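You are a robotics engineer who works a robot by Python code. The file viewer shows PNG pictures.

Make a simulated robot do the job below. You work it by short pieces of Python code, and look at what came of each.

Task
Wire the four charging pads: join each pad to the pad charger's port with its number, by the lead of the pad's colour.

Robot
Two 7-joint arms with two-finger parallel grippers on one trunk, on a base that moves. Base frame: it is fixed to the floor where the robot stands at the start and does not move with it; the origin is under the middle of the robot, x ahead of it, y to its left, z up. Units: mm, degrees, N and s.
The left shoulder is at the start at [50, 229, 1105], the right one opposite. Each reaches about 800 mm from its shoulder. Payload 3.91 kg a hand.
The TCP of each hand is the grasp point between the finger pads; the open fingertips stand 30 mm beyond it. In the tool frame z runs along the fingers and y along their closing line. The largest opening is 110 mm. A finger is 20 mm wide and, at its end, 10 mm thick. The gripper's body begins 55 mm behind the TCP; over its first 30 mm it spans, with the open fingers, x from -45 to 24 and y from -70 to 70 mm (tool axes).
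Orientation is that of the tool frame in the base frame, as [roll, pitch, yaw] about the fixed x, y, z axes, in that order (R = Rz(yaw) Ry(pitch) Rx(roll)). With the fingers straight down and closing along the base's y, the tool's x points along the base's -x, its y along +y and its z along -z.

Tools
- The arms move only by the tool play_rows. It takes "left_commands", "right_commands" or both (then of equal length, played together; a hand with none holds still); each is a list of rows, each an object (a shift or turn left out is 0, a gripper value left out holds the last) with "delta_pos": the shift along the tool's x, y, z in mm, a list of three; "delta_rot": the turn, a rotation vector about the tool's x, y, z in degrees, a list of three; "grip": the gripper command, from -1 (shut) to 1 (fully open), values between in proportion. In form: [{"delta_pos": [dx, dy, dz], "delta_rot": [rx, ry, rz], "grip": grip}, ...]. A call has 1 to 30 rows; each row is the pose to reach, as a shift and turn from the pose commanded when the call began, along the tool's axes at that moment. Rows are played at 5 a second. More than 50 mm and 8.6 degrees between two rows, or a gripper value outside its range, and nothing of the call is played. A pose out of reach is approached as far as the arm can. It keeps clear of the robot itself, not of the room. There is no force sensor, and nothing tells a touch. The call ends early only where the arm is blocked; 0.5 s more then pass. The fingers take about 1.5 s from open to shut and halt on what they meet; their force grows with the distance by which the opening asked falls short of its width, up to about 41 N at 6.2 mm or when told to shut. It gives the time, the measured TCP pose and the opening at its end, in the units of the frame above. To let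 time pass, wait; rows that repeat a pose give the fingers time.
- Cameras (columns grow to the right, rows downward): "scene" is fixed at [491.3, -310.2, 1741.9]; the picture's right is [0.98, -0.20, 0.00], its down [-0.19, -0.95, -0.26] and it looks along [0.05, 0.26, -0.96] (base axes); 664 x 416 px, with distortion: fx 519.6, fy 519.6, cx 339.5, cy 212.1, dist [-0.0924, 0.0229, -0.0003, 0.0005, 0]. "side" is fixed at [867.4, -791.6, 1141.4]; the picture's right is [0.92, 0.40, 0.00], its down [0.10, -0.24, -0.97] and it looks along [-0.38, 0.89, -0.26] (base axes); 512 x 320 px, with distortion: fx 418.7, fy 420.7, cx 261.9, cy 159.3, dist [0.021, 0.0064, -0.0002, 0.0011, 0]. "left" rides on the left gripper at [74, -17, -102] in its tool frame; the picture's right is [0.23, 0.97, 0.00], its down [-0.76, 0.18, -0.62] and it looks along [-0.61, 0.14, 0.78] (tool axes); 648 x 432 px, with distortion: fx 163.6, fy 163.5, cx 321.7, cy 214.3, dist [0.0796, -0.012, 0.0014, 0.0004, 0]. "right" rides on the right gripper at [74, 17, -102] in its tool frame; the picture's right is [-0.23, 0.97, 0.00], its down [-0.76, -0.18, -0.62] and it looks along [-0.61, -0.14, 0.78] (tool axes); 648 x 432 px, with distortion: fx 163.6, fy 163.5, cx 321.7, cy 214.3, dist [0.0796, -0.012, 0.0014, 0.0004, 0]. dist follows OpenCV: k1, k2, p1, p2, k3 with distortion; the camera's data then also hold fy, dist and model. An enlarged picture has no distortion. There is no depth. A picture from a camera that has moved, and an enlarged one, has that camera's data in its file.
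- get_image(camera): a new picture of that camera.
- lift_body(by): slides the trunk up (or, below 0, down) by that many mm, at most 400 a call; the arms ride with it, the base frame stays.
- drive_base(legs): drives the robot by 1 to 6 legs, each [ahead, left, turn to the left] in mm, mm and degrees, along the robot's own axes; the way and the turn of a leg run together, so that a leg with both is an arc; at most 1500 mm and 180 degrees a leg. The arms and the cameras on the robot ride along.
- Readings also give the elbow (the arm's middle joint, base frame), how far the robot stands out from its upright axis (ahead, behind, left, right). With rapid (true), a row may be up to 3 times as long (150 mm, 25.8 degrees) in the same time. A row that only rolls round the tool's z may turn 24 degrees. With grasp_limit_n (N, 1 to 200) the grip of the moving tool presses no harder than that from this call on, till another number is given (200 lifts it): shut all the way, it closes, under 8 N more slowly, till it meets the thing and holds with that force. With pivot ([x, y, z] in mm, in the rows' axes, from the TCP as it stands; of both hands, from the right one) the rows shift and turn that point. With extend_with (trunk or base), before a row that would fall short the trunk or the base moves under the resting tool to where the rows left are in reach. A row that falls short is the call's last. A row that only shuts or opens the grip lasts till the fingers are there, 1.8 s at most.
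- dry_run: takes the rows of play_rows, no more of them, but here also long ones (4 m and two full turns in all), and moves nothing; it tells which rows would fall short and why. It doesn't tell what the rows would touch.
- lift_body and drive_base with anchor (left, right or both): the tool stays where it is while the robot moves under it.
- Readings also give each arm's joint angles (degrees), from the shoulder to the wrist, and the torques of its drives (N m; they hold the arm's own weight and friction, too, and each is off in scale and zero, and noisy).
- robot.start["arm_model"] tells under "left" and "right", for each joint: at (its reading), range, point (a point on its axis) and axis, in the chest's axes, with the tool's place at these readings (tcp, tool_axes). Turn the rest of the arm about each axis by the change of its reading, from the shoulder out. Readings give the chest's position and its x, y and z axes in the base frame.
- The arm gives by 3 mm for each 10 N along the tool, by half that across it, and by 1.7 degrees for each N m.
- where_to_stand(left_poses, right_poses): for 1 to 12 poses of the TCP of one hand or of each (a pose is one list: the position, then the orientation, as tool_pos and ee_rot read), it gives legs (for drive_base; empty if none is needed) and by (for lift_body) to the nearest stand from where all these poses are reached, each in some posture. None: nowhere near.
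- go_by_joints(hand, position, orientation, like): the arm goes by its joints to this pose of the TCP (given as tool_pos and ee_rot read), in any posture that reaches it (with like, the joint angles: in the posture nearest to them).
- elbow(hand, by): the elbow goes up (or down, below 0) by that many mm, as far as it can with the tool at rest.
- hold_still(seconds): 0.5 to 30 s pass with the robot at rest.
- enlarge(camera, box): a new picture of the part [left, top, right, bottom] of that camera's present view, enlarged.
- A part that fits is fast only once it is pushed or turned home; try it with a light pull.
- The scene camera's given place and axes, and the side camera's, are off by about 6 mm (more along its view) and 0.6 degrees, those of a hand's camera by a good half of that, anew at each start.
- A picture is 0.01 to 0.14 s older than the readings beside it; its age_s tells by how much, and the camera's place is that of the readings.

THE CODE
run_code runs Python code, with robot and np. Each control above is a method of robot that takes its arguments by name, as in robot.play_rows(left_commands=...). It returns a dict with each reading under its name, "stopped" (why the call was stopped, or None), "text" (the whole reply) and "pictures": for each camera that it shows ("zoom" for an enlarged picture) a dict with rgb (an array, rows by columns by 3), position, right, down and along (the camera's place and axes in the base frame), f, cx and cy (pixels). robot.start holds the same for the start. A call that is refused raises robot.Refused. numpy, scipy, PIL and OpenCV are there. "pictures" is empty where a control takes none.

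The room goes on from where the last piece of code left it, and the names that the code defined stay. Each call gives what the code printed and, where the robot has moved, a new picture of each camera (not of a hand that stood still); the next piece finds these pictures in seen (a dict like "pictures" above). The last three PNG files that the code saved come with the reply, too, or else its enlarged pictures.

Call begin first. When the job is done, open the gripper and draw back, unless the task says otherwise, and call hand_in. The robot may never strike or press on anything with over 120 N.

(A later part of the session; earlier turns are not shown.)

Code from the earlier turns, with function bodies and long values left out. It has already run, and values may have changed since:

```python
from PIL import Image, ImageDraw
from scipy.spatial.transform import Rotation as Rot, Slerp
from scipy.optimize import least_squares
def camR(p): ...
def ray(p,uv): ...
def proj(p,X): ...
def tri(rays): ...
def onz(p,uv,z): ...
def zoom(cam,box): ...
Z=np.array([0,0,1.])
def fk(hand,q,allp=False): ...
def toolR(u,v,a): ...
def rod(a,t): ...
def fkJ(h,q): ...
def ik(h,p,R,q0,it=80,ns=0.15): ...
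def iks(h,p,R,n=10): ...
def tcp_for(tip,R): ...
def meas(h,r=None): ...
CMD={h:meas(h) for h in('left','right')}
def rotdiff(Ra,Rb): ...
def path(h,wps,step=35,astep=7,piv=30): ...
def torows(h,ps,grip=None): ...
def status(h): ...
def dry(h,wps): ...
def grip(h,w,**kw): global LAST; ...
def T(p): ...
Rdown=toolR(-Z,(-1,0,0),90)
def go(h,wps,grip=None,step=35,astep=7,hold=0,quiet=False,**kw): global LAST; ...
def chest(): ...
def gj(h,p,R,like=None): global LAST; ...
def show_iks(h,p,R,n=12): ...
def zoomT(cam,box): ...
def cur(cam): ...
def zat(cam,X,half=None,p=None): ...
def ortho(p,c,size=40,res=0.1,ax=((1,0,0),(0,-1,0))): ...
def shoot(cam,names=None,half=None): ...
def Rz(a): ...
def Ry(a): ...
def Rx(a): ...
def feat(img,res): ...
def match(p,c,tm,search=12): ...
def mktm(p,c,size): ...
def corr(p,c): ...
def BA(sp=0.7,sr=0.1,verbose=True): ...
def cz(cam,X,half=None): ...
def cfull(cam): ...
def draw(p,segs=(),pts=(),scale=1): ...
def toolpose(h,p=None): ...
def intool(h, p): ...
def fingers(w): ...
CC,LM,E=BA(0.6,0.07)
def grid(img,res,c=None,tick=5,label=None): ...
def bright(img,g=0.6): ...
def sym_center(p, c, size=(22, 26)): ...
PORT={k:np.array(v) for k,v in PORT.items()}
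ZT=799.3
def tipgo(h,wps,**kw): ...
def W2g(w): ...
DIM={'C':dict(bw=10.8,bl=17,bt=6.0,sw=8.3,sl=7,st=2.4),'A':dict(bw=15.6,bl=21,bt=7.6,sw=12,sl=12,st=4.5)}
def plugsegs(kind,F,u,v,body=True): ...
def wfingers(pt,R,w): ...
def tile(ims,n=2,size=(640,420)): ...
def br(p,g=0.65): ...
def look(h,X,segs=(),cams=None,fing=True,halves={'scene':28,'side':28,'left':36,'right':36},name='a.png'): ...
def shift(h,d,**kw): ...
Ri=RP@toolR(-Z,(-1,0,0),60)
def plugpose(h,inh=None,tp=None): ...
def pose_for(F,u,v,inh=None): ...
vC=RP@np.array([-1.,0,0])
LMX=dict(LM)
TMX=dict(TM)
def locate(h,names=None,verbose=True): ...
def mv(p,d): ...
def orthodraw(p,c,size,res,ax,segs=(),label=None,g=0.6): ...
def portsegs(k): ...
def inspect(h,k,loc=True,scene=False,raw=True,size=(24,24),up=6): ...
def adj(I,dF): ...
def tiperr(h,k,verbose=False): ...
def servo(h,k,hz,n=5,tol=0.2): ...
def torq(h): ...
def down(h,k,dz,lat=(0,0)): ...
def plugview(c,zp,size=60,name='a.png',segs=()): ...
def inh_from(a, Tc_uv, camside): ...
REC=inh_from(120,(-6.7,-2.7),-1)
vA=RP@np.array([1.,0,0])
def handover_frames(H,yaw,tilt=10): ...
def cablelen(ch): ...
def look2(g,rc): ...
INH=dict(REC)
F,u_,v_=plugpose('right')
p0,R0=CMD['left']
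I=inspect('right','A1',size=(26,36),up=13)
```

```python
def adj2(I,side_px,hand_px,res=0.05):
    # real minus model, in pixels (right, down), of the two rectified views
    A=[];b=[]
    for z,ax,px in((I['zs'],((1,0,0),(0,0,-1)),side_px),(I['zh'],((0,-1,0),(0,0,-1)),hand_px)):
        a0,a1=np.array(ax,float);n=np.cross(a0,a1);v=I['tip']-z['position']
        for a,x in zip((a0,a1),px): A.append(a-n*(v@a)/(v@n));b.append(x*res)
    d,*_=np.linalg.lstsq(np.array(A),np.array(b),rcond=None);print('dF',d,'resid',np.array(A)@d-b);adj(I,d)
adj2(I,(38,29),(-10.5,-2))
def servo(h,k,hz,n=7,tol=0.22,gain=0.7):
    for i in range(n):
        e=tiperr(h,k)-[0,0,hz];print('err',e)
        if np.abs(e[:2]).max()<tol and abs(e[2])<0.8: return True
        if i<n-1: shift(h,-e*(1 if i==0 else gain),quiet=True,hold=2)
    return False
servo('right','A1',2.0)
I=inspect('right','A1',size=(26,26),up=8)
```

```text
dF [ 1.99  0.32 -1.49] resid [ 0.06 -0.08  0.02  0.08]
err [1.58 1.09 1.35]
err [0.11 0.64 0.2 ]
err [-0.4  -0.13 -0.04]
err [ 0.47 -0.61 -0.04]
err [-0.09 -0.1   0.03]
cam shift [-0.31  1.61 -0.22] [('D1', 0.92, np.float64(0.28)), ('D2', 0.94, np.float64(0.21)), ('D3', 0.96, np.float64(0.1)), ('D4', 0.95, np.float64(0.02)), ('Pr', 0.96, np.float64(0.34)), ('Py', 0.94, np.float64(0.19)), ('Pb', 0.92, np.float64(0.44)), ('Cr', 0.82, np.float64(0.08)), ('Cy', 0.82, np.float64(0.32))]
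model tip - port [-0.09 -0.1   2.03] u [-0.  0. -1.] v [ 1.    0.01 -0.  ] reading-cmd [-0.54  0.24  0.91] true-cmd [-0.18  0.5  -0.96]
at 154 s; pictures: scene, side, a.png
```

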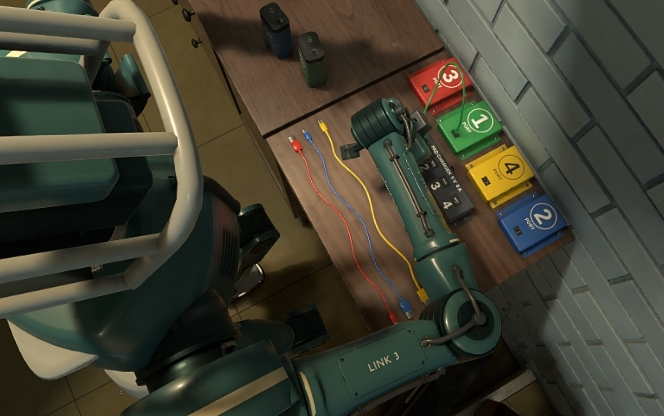

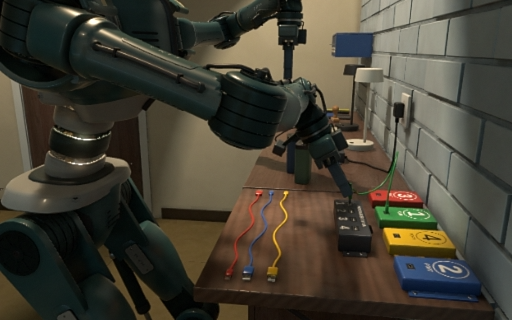

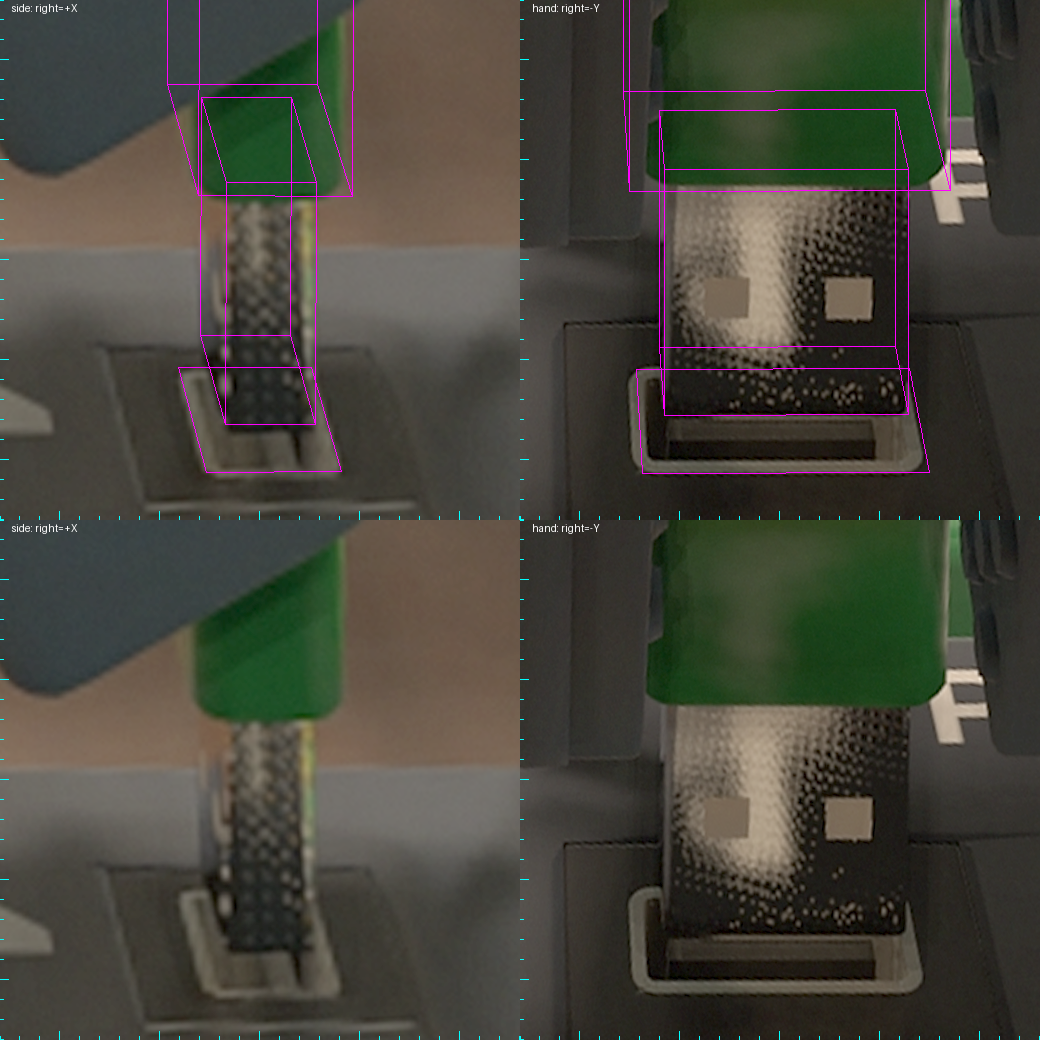

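```python
def locate6(h,verbose=True):
    p=cfull(h);H,W=p['rgb'].shape[:2];obs=[]
    for k in LMX:
        X=LMX[k];Xc=(X-p['position'])@camR(p)
        if Xc[2]<20 or np.hypot(*Xc[:2])/Xc[2]>2.0: continue
        uv=proj(p,X)
        if not(12<uv[0]<W-12 and 12<uv[1]<H-12): continue
        z=corr(zat(h,X,54,p),CC[h]);Y,s=match(z,X,TMX[k],6)
        if s>0.74:
            v=(Y-z['position'])@camR(z);obs.append((k,X,v/np.linalg.norm(v),0.08 if k[0]!='C' else 0.16))
    def res(e):
        q=corr(p,e);R=camR(q);return np.r_[e/([1.2]*3+[.12]*3),np.concatenate([np.cross((X-q['position'])@R,v)/s for k,X,v,s in obs])]
    if len(obs)<2: print('locate failed');return np.zeros(6),p
    s=least_squares(res,np.zeros(6),loss='soft_l1')
    if verbose or len(obs)<4: print('loc',s.x,[(o[0],round(float(np.linalg.norm(s.fun[6+3*i:9+3*i])*o[3]),2)) for i,o in enumerate(obs)])
    return s.x,corr(p,s.x)
def truetool(h,verbose=False):
    e,q=locate6(h,verbose);c=intool(h,q);R=camR(q)@camR(c).T;return q['position']-R@c['position'],R,e
def tiperr(h,k,verbose=False):
    pt,R,e=truetool(h,verbose);F,u,v=plugpose(h,tp=(pt,R));return F+u*DIM[k[0]]['sl']-PORT[k]
def inspect(h,k,raw=True,size=(26,26),up=8):
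    pt,R,e=truetool(h,True);F,u,v=plugpose(h,tp=(pt,R));kind=k[0];tip=F+u*DIM[kind]['sl']
    print('model tip - port',tip-PORT[k],'u',np.round(u,3).tolist(),'v',np.round(v,3).tolist())
    c=PORT[k]+[0,0,up];S=plugsegs(kind,F,u,v)+portsegs(k)
    zs=cz('side',c,20);zh=corr(cz(h,c,34),e)
    V=[(zs,((1,0,0),(0,0,-1)),'side: right=+X'),(zh,((0,-1,0),(0,0,-1)),'hand: right=-Y')]
    res=0.05
    ims=[orthodraw(z,c,size,res,ax,S,l) for z,ax,l in V]
    if raw: ims+=[orthodraw(z,c,size,res,ax,(),l) for z,ax,l in V]
    tile(ims,2,(int(size[0]/res),int(size[1]/res))).save('a.png')
    return dict(pt=pt,R=R,F=F,u=u,v=v,tip=tip,zs=zs,zh=zh)
servo('right','A1',1.8)
I=inspect('right','A1',raw=False);Image.open('a.png').save('b.png')
print(torq('right'))
e=down('right','A1',1.5)
e=down('right','A1',1.5,-0.5*e[:2])
e=down('right','A1',1.5)
I=inspect('right','A1',raw=False)
```

```text
err [-0.18 -0.26  0.03]
err [0.11 0.85 0.21]
err [-0.04  0.43  0.1 ]
err [-0.49 -0.51  0.06]
err [-0.51 -0.49  0.05]
err [ 0.86 -0.09  0.04]
err [ 0.85 -0.04  0.07]
loc [ 0.7  -1.16  0.51  0.05  0.07 -0.03] [('D1', 0.0), ('D2', 0.01), ('D3', 0.01), ('D4', 0.01), ('Pr', 0.04), ('Py', 0.05), ('Pb', 0.01), ('Cr', 0.24), ('Cy', 0.26)]
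model tip - port [ 0.85 -0.04  1.87] u [-0.004, 0.002, -1.0] v [1.0, 0.01, -0.003]
[13.25 -1.31  5.79  1.64 -0.34  0.07  0.02]
tip [ 0.93 -0.15 -0.23] cmd tip [ 0.51 -0.6   1.22] diff [ 0.42  0.45 -1.46] rot [0.13 0.17 0.32] tq [13.12 -1.37  5.72  1.64 -0.33  0.06  0.02] w 14.4
tip [ 0.88 -0.02 -0.43] cmd tip [ 0.04 -0.53 -0.28] diff [ 0.84  0.51 -0.15] rot [-0.02 -0.22  0.16] tq [11.34 -1.86  4.52  1.78  0.33  0.18  0.05] w 14.4
tip [ 0.05  0.12 -2.43] cmd tip [ 0.04 -0.53 -1.78] diff [ 0.    0.65 -0.65] rot [0.07 0.09 0.18] tq [12.16 -1.    5.12  1.8  -0.07  0.17  0.05] w 14.4
loc [ 0.55 -1.29  1.31  0.03  0.09  0.01] [('D1', 0.0), ('D2', 0.01), ('D3', 0.01), ('D4', 0.03), ('Pr', 0.04), ('Py', 0.04), ('Pb', 0.0), ('Cr', 0.21), ('Cy', 0.26)]
model tip - port [ 0.05  0.12 -2.43] u [-0.002, 0.002, -1.0] v [1.0, 0.009, -0.002]
at 161 s; pictures: scene, right, side, b.png, a.png
```

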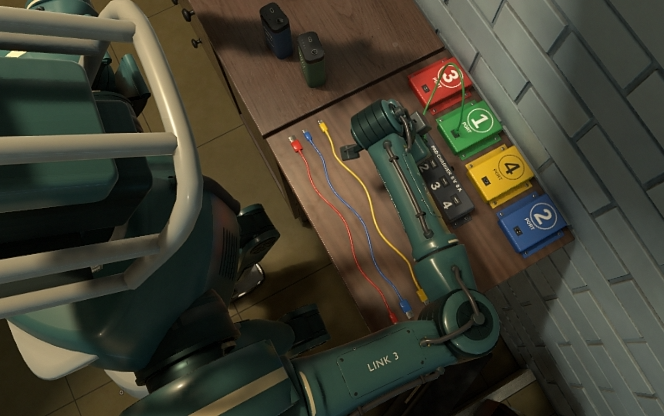

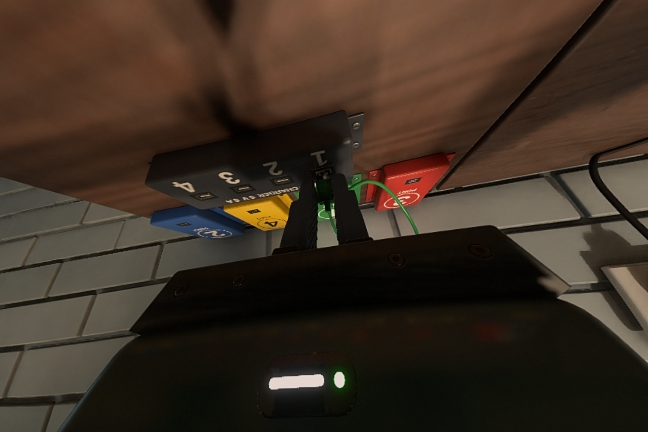

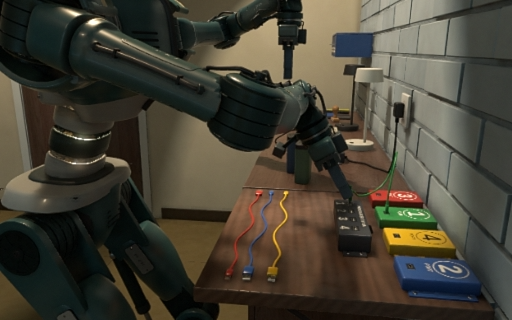

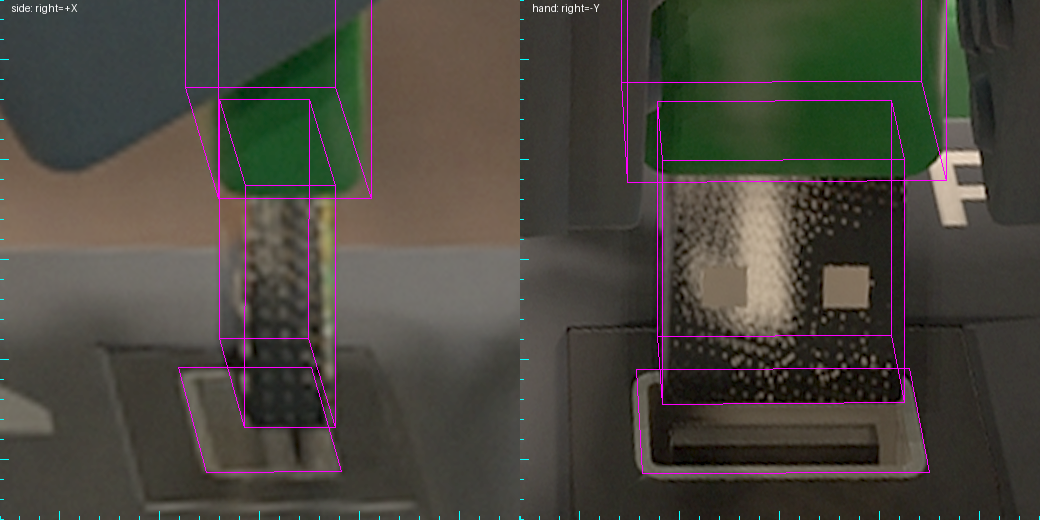

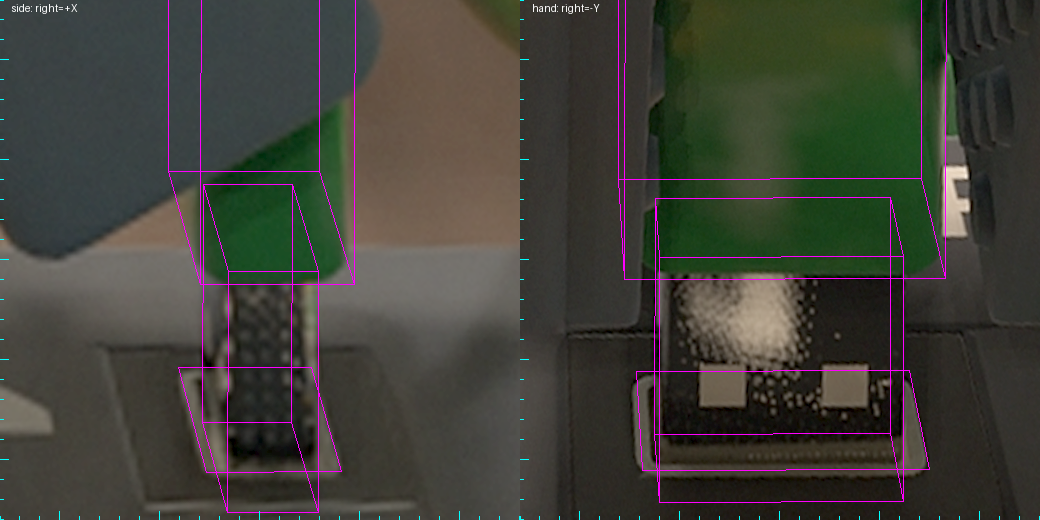

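```python
def cmdtip(h,k):
    pc,Rc=CMD[h];return pc+Rc@(INH['F']+INH['u']*DIM[k[0]]['sl'])-PORT[k]
def push(h,k,maxlag=10,n=14):
    for i in range(n):
        e=down(h,k,2.0,(0.05,0))
        if e[2]-cmdtip(h,k)[2]>maxlag: break
    return e
e=push('right','A1',8)
I=inspect('right','A1',raw=True)
```

```text
tip [ 0.04  0.12 -3.28] cmd tip [ 0.09 -0.53 -3.78] diff [-0.06  0.65  0.5 ] rot [0.13 0.02 0.26] tq [11.62 -1.25  4.69  1.6   0.11  0.11  0.02] w 14.4
tip [ 0.05  0.13 -5.55] cmd tip [ 0.14 -0.53 -5.78] diff [-0.1   0.66  0.22] rot [-0.09 -0.31  0.19] tq [11.01 -1.92  4.37  1.85  0.35  0.19  0.05] w 14.4
tip [ 0.05  0.14 -6.29] cmd tip [ 0.19 -0.53 -7.78] diff [-0.14  0.67  1.49] rot [ 0.05 -0.26  0.08] tq [10.48 -1.11  4.05  1.18  0.3   0.2   0.05] w 14.4
tip [ 0.09  0.13 -6.81] cmd tip [ 0.24 -0.53 -9.78] diff [-0.15  0.65  2.97] rot [ 0.09 -0.38  0.18] tq [ 9.81 -1.22  3.43  0.96  0.49  0.23  0.03] w 14.4
tip [ 0.08  0.15 -7.77] cmd tip [  0.29  -0.53 -11.78] diff [-0.22  0.68  4.  ] rot [ 0.11 -0.37  0.21] tq [ 8.98 -0.46  2.78  0.34  0.48  0.36  0.05] w 14.4
tip [ 0.08  0.18 -8.32] cmd tip [  0.34  -0.53 -13.78] diff [-0.26  0.7   5.46] rot [-0.03 -0.6   0.17] tq [ 7.67 -1.06  2.14  0.56  0.98  0.47  0.05] w 14.4
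tip [  0.16   0.22 -12.09] cmd tip [  0.39  -0.53 -15.78] diff [-0.23  0.75  3.69] rot [ 0.04 -0.45  0.13] tq [ 8.58 -1.3   2.87  0.74  0.66  0.35  0.05] w 14.4
tip [  0.18   0.24 -12.4 ] cmd tip [  0.44  -0.53 -17.78] diff [-0.27  0.76  5.37] rot [-0.04 -0.6   0.17] tq [ 7.51 -1.11  1.93  0.49  0.98  0.49  0.07] w 14.4
tip [  0.23   0.29 -12.5 ] cmd tip [  0.49  -0.53 -19.78] diff [-0.27  0.82  7.28] rot [-0.04 -0.82  0.06] tq [ 6.08 -1.04  1.09 -0.05  1.29  0.64  0.07] w 14.4
tip [  0.25   0.37 -12.58] cmd tip [  0.54  -0.53 -21.78] diff [-0.3  0.9  9.2] rot [-0.   -0.87  0.1 ] tq [ 5.14 -0.08  0.27 -0.65  1.27  0.76  0.07] w 14.4
loc [-0.15 -0.66  0.61  0.02  0.04  0.01] [('D1', 0.02), ('D2', 0.01), ('D3', 0.02), ('D4', 0.01), ('Pr', 0.03), ('Py', 0.05), ('Pb', 0.01), ('Cr', 0.23), ('Cy', 0.26)]
model tip - port [  0.25   0.38 -12.58] u [0.015, 0.0, -1.0] v [1.0, 0.007, 0.015]
at 172 s; pictures: scene, right, side, a.png
```

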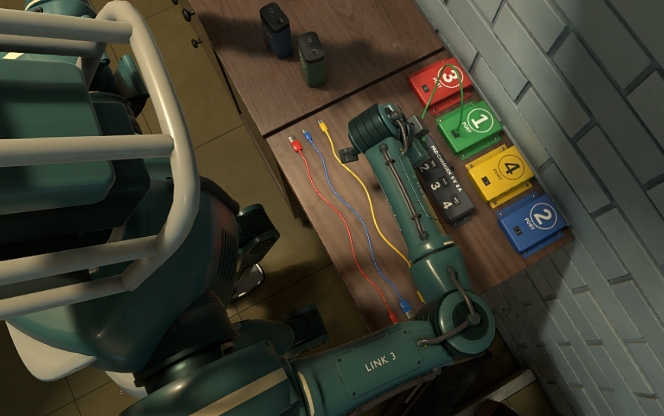

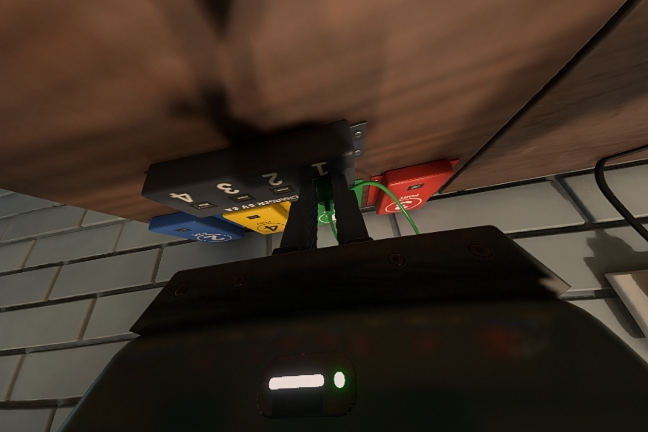

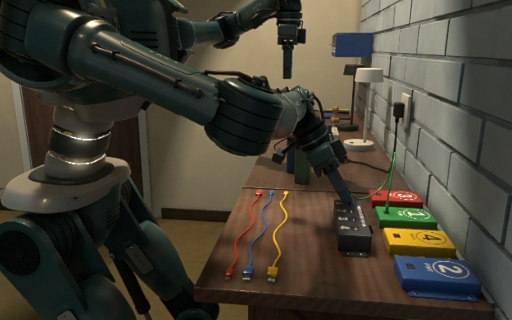

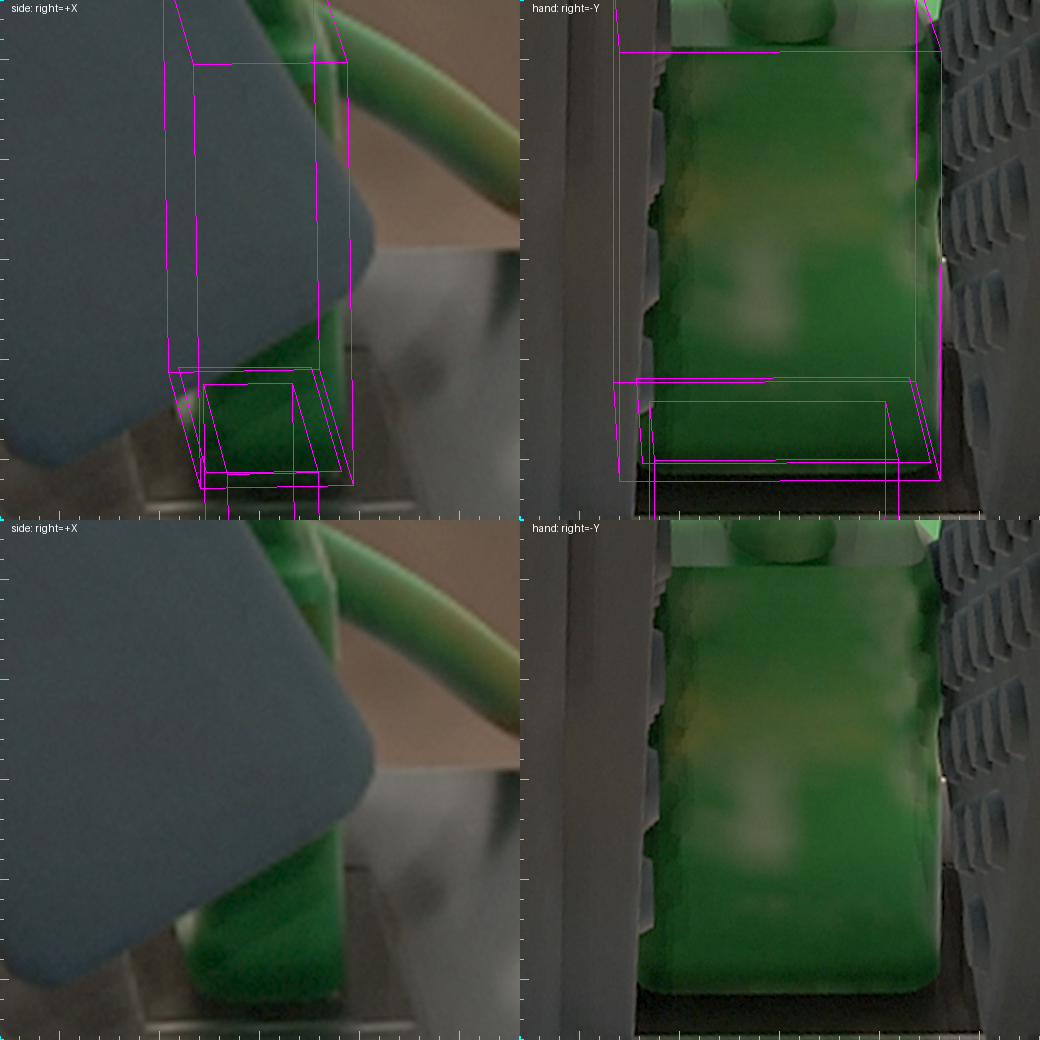

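```python
def finish(h,k,base,wopen):
    # base: tip minus commanded tip (z) without load
    e=tiperr(h,k);lag=e[2]-cmdtip(h,k)[2]-base
    down(h,k,-lag,(-0.3,0));down(h,k,-3.0);down(h,k,8.5,(0.3,0));down(h,k,-5.3,(-0.3,0))
    grip(h,wopen)
finish('right','A1',-1.2,28)
shift('right',(-22,0,22),step=8,quiet=True)
shift('right',(-50,0,60),step=20)
tile([br(cz('side',PORT['A1']+[30,0,30],60))['rgb'],br(cz('right',PORT['A1']+[0,0,10],40))['rgb']]).save('a.png')
```

```text
tip [  0.14   0.37 -12.57] cmd tip [  0.24  -0.53 -11.38] diff [-0.1   0.89 -1.19] rot [-0.02 -0.07  0.18] tq [12.   -1.31  4.85  1.58  0.04  0.08  0.03] w 14.4
tip [  0.1    0.36 -12.5 ] cmd tip [ 0.24 -0.53 -8.38] diff [-0.14  0.89 -4.12] rot [-0.07  0.29  0.14] tq [15.42 -1.72  7.32  1.95 -0.87 -0.06  0.02] w 14.4
tip [  0.2    0.37 -12.5 ] cmd tip [  0.54  -0.53 -16.88] diff [-0.35  0.89  4.38] rot [ 0.03 -0.47  0.09] tq [ 9.31 -0.88  2.96  0.51  0.45  0.35  0.06] w 14.4
tip [  0.15   0.35 -12.5 ] cmd tip [  0.24  -0.53 -11.58] diff [-0.09  0.88 -0.91] rot [ 0.   -0.06  0.17] tq [12.26 -1.26  5.03  1.34 -0.15 -0.01  0.05] w 14.4
right width 28.5 None
right tip [ 613.09 -190.03  922.55] err [-0.95  0.13 -1.43] rot err [-0.09 -0.1   0.08] w 28.5 q [  74   11  -86  112   45 -100   94] elb [ 535. -489. 1086.] chest z 1166.6
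at 182 s; pictures: scene, right, side, a.png
```

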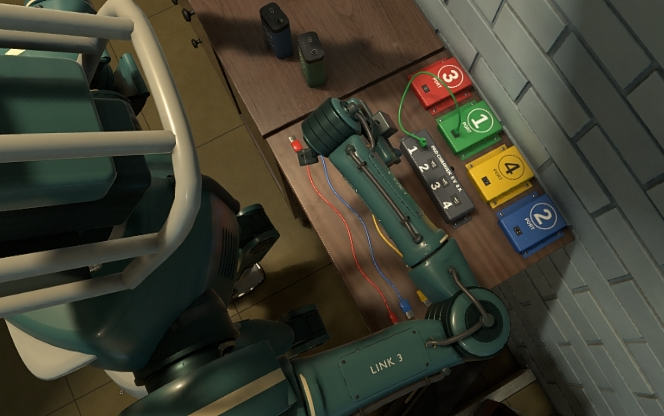

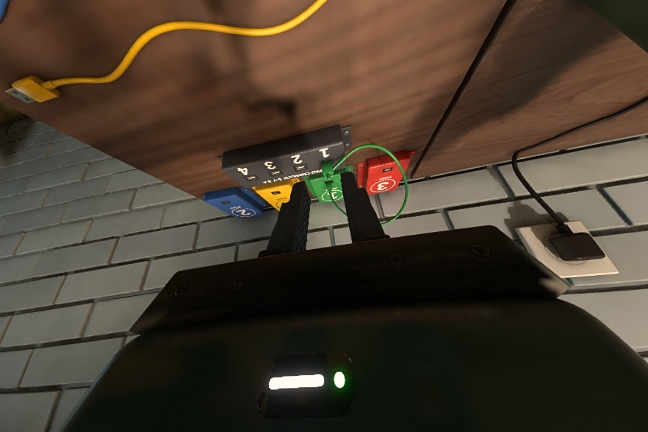

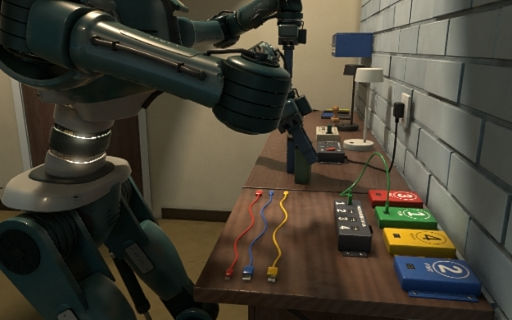

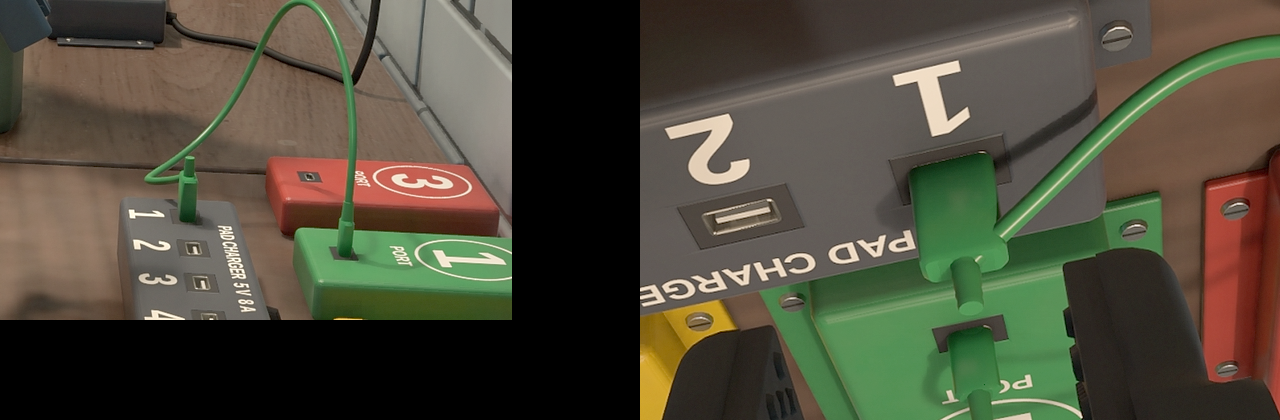

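```python
p0,R0=CMD['right']
go('right',[((570,-300,1020),R0),((560,-520,1050),Rdown)])
q,e,m,ps=ik('right',np.array((560,-520,1050))-chest(),Rdown,[100,70,-92,113,-83,95,-135]);print(q,e,m)
gj('right',(560,-520,1050),Rdown,q)
yC_front=np.array([551.9,-49.0,ZT+3]);uy=np.array([0,1.,0])
c=plugview(yC_front-5*uy,805.3,segs=plugsegs('C',yC_front,uy,Z))
Rg=toolR(uy,Z,60);show_iks('right',tcp_for(yC_front-6.2*uy+[0,0,6],Rg),Rg)
```

```text
right tip [ 557.52 -520.6  1020.3 ] err [-2.59 -0.55  0.3 ] rot err [-0.1 -0.2  0.1] w 28.5 q [  86   70  -70  120   97 -105   51] elb [ 360. -733. 1162.] chest z 1161.5
[ 106.29   70.69  -93.05  119.63  -79.17   98.03 -130.44] 4.3202287688391385e-13 16.97175092806752
None
right tip [ 561.13 -520.06 1020.4 ] err [1.03 0.05 0.4 ] rot err [-0.2 -0.2  0.1] w 28.5 q [ 103   71  -89  120  -80   99 -130] elb [ 352. -732. 1190.] chest z 1162.4
[75, 13, -119, 93, -9, 1, -100] 28 elb [528, -501, 1075]
[17, 3, -43, 93, 59, -61, 128] 26 elb [338, -452, 869]
[78, 12, -122, 93, -106, -3, -1] 24 elb [533, -494, 1088]
at 191 s; pictures: scene, right, side, a.png
```

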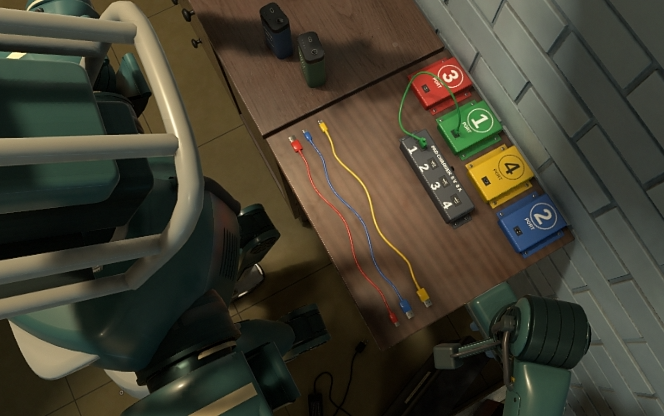

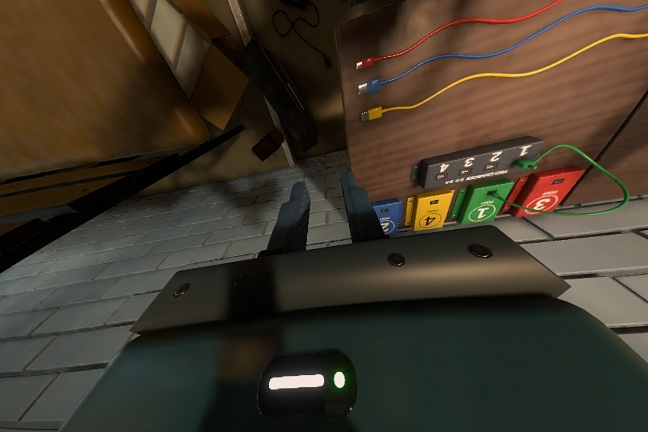

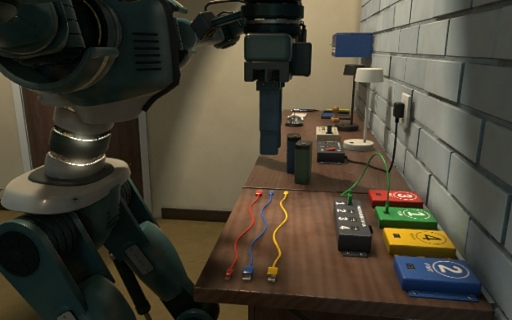

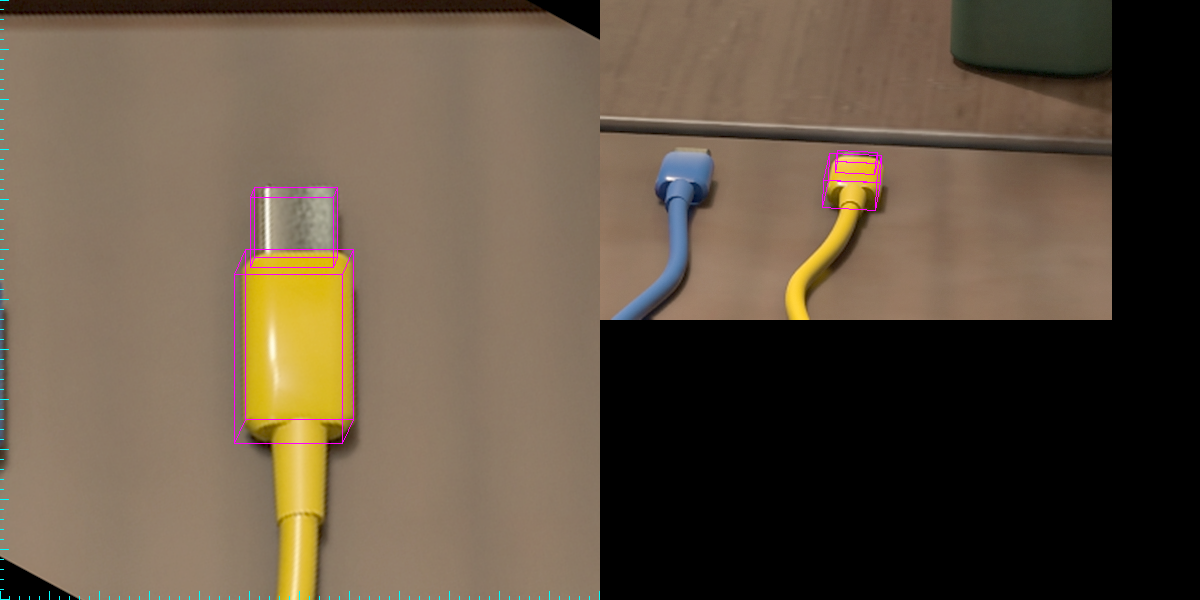

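```python
yC_front=yC_front+[0.3,0,0]
tipg=yC_front-6.7*uy;tipg[2]=ZT+8.8
go('right',[((560,-330,1020),Rdown)],quiet=True)
tipgo('right',[(tipg+[0,-30,130],Rg)],grip=W2g(27))
tipgo('right',[(tipg+[0,0,40],Rg)],step=20)
tipgo('right',[(tipg+[0,0,8],Rg)],step=10,hold=2)
Zs=look('right',yC_front-5*uy,plugsegs('C',yC_front,uy,Z))
```

```text
right tip [551.49 -84.85 939.41] err [-0.75  0.9   1.4 ] rot err [-0.2  0.  -0.1] w 26.9 q [ 73  27 -93 111 -99  26 -11] elb [ 508. -574. 1078.] chest z 1161.6
right tip [552.67 -56.94 848.11] err [ 0.42 -1.18  0.1 ] rot err [-0.2  -0.05 -0.09] w 26.9 q [  64   20  -98   99 -100   19  -19] elb [ 506. -536. 1032.] chest z 1161.9
right tip [552.74 -56.24 815.91] err [ 0.52 -0.49 -0.1 ] rot err [-0.2  -0.1   0.03] w 26.9 q [  61   19 -100   95  -96   16  -27] elb [ 495. -527. 1013.] chest z 1161.8
tip by camera pose [553.35 -56.44 815.36]
at 199 s; pictures: scene, right, side, a.png
```

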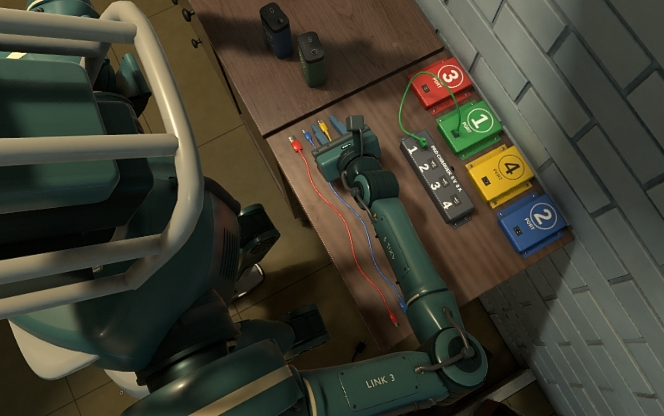

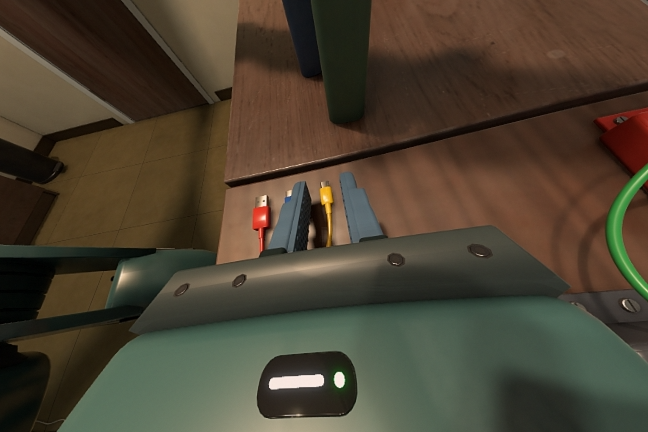

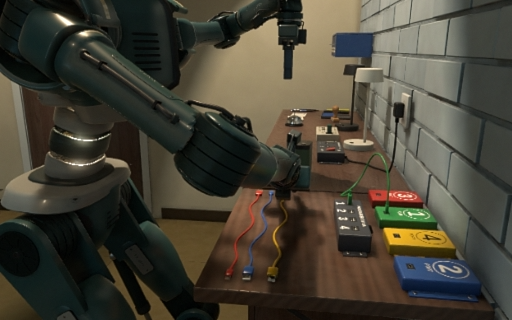

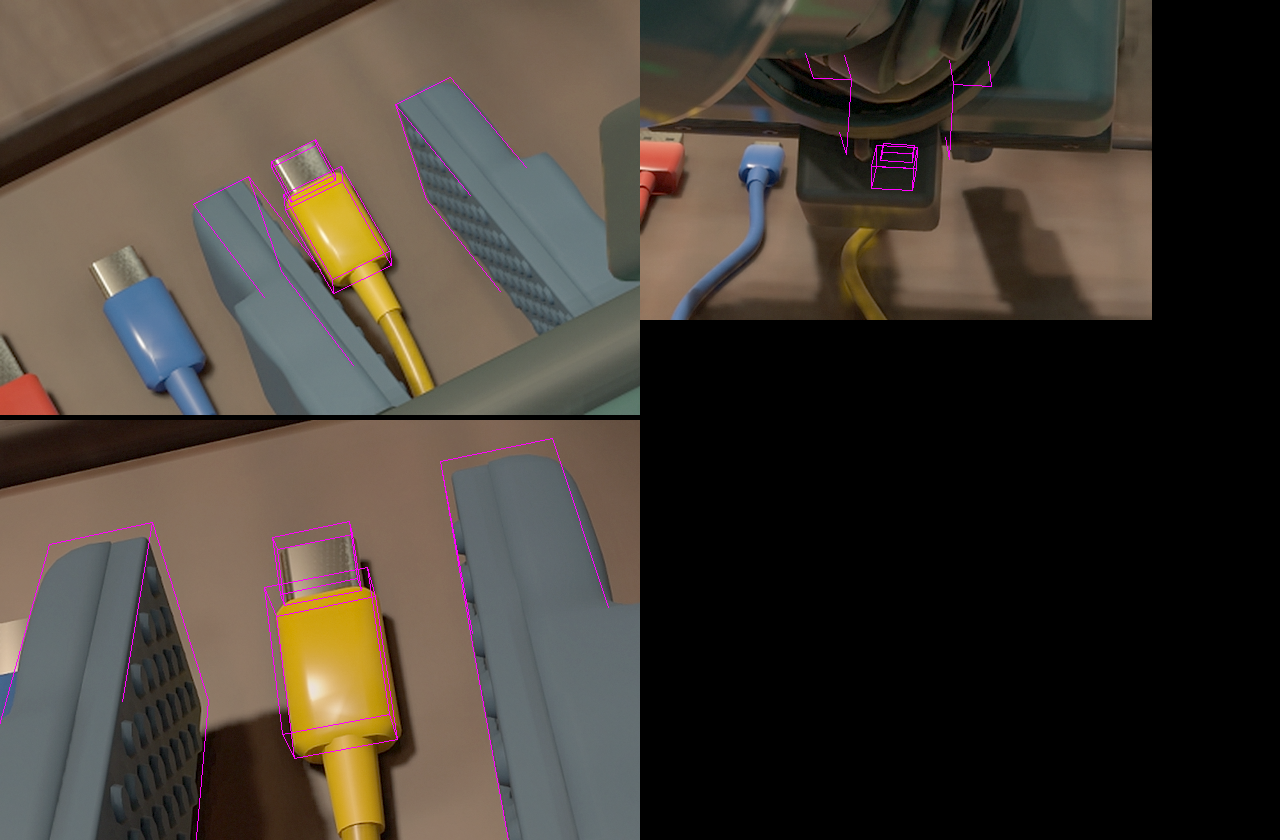

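```python
shift('right',(-0.4,0,-8.5),step=4,hold=2)
grip('right',15);grip('right',0)
Zs=look('right',yC_front-5*uy,plugsegs('C',yC_front,uy,Z),cams=('scene','right'))
INH={'F':np.array([-2.2,0.3,38.0]),'u':np.array([0.5,0,0.8660254]),'v':np.array([0.8660254,0,-0.5])}
shift('right',(0,-3,20),step=8,hold=1)
F,u_,v_=plugpose('right')
Zs=look('right',F-5*u_,plugsegs('C',F,u_,v_),cams=('scene','right'),name='b.png')
```

```text
right tip [551.59 -56.91 808.25] err [-0.22 -1.19  0.7 ] rot err [-0.1  -0.1   0.03] w 26.9 q [  60   19 -100   94  -95   16  -29] elb [ 495. -527. 1011.] chest z 1161.9
right width 14.8 None
right width 9.7 None
tip by camera pose [550.23 -56.02 809.53]
right tip [552.77 -59.56 828.15] err [ 0.97 -0.84  0.6 ] rot err [-0.1  0.  -0. ] w 9.7 q [  63   20 -100   96  -96   17  -25] elb [ 501. -534. 1024.] chest z 1162.8
tip by camera pose [552.63 -58.99 827.34]
at 203 s; pictures: scene, right, side, a.png, b.png
```

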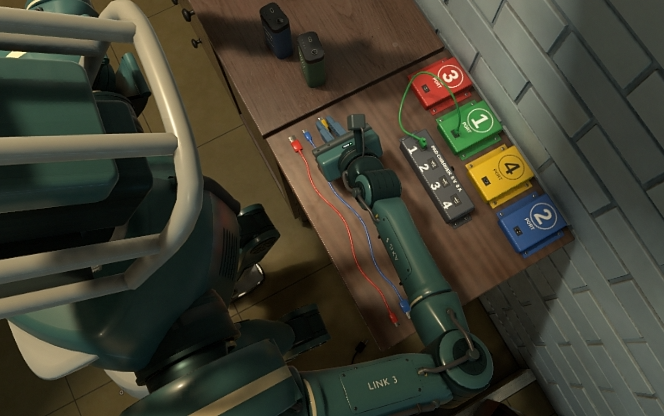

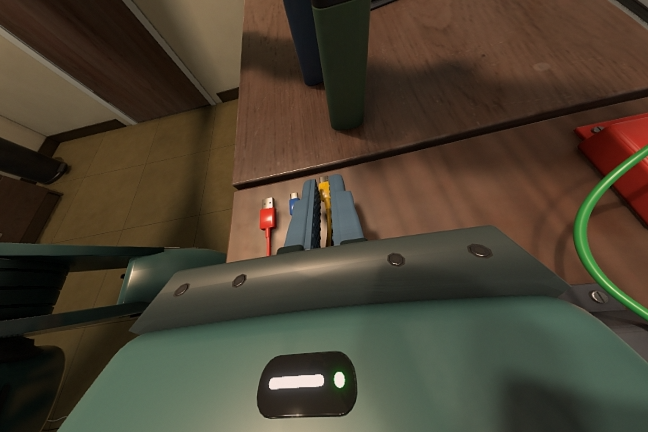

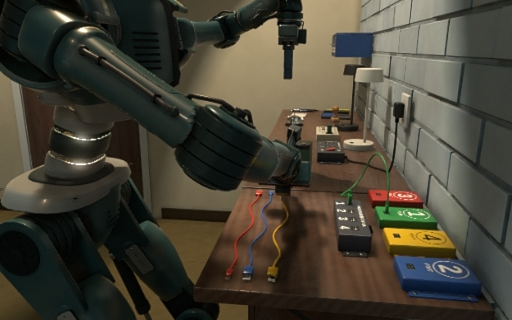

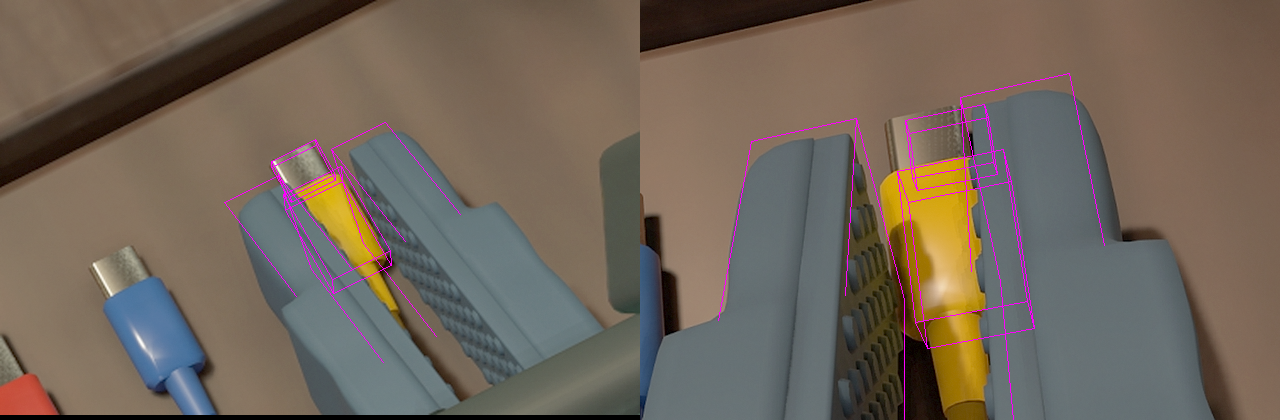

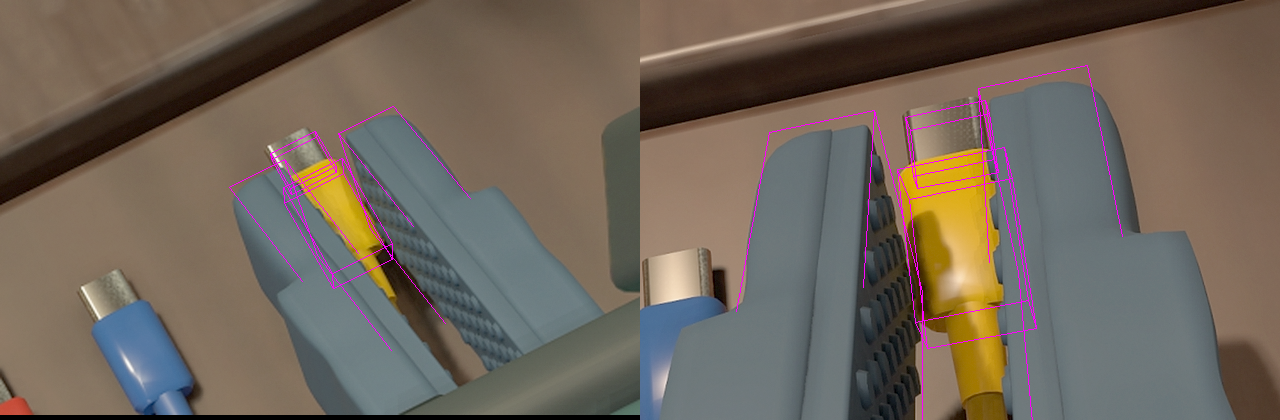

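```python
INH['F']=INH['F']+1.2*INH['u']+[0,-0.4,0]
Rm=Slerp([0,1],Rot.from_matrix([Rg,Ri]))(0.5).as_matrix()
tipgo('right',[((552,-85,880),Rg),((580,-160,935),Rm)],step=20,astep=5)
go('right',[pose_for((690,-290,930),-Z,vC),pose_for(PORT['Cy']+[0,0,60],-Z,vC)],step=18,astep=5)
```

```text
right tip [ 580.67 -160.02  935.73] err [ 0.71 -0.11  0.69] rot err [ 0.2   0.2  -0.26] w 9.7 q [  96   22 -100  108  -88   56  -51] elb [ 527. -543. 1185.] chest z 1157.9
right tip [ 756.74 -304.79  888.92] err [-1.35 -1.82  0.54] rot err [ 0.17  0.   -0.07] w 9.7 q [ 100   23 -118   95 -115   58  -96] elb [ 527. -552. 1202.] chest z 1157.8
at 210 s; pictures: scene, right, side
```

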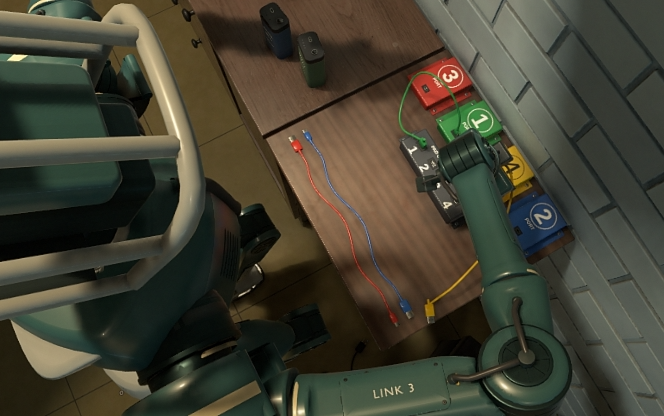

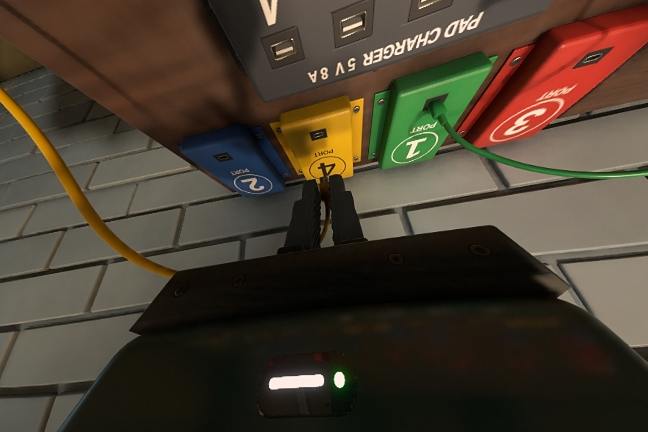

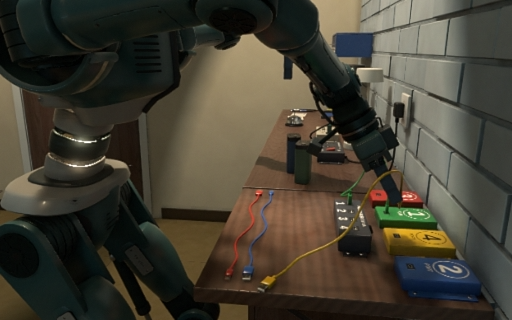

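```python
s=cfull('scene');yA=onz(s,(431,313),805);print(yA)
c=plugview(yA,805.3)
```

```text
[ 552.95 -461.89  805.  ]
at 215 s; pictures: a.png
```

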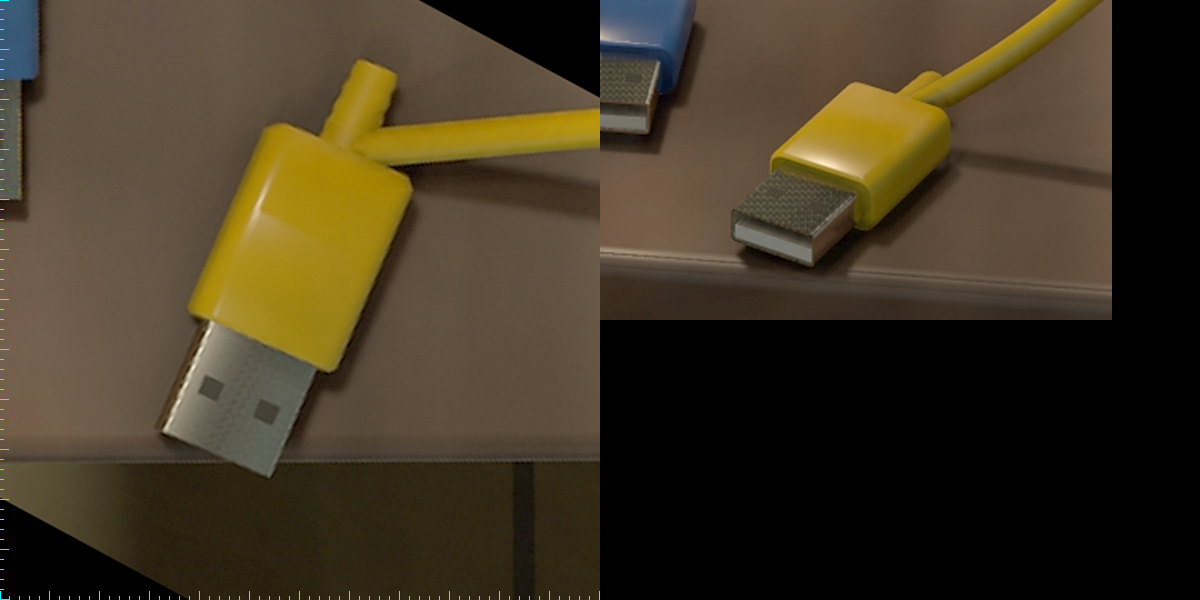

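```python
go('right',[pose_for(PORT['Cy']+[0,0,35],-Z,vC)],step=6,quiet=True)
plugview(yA,805.3,name='b.png')
go('right',[pose_for(PORT['Cy']+[0,0,12],-Z,vC)],step=5,hold=2)
plugview(yA,805.3,name='c.png')
I=inspect('right','Cy',size=(24,28),up=8)
```

```text
right tip [ 757.98 -303.07  840.22] err [-0.11 -0.11 -0.16] rot err [ 0.17  0.   -0.07] w 9.7 q [  95   21 -120   91 -120   54  -93] elb [ 532. -540. 1171.] chest z 1157.8
loc [ 0.81 -1.47 -0.47 -0.01 -0.01 -0.03] [('D4', 0.02), ('Pr', 0.01), ('Pg', 0.01), ('Pb', 0.03), ('Cb', 0.12)]
model tip - port [ 0.62 -0.2   3.84] u [-0.001, 0.002, -1.0] v [-1.0, -0.002, 0.001]
at 219 s; pictures: scene, right, side, b.png, c.png, a.png
```

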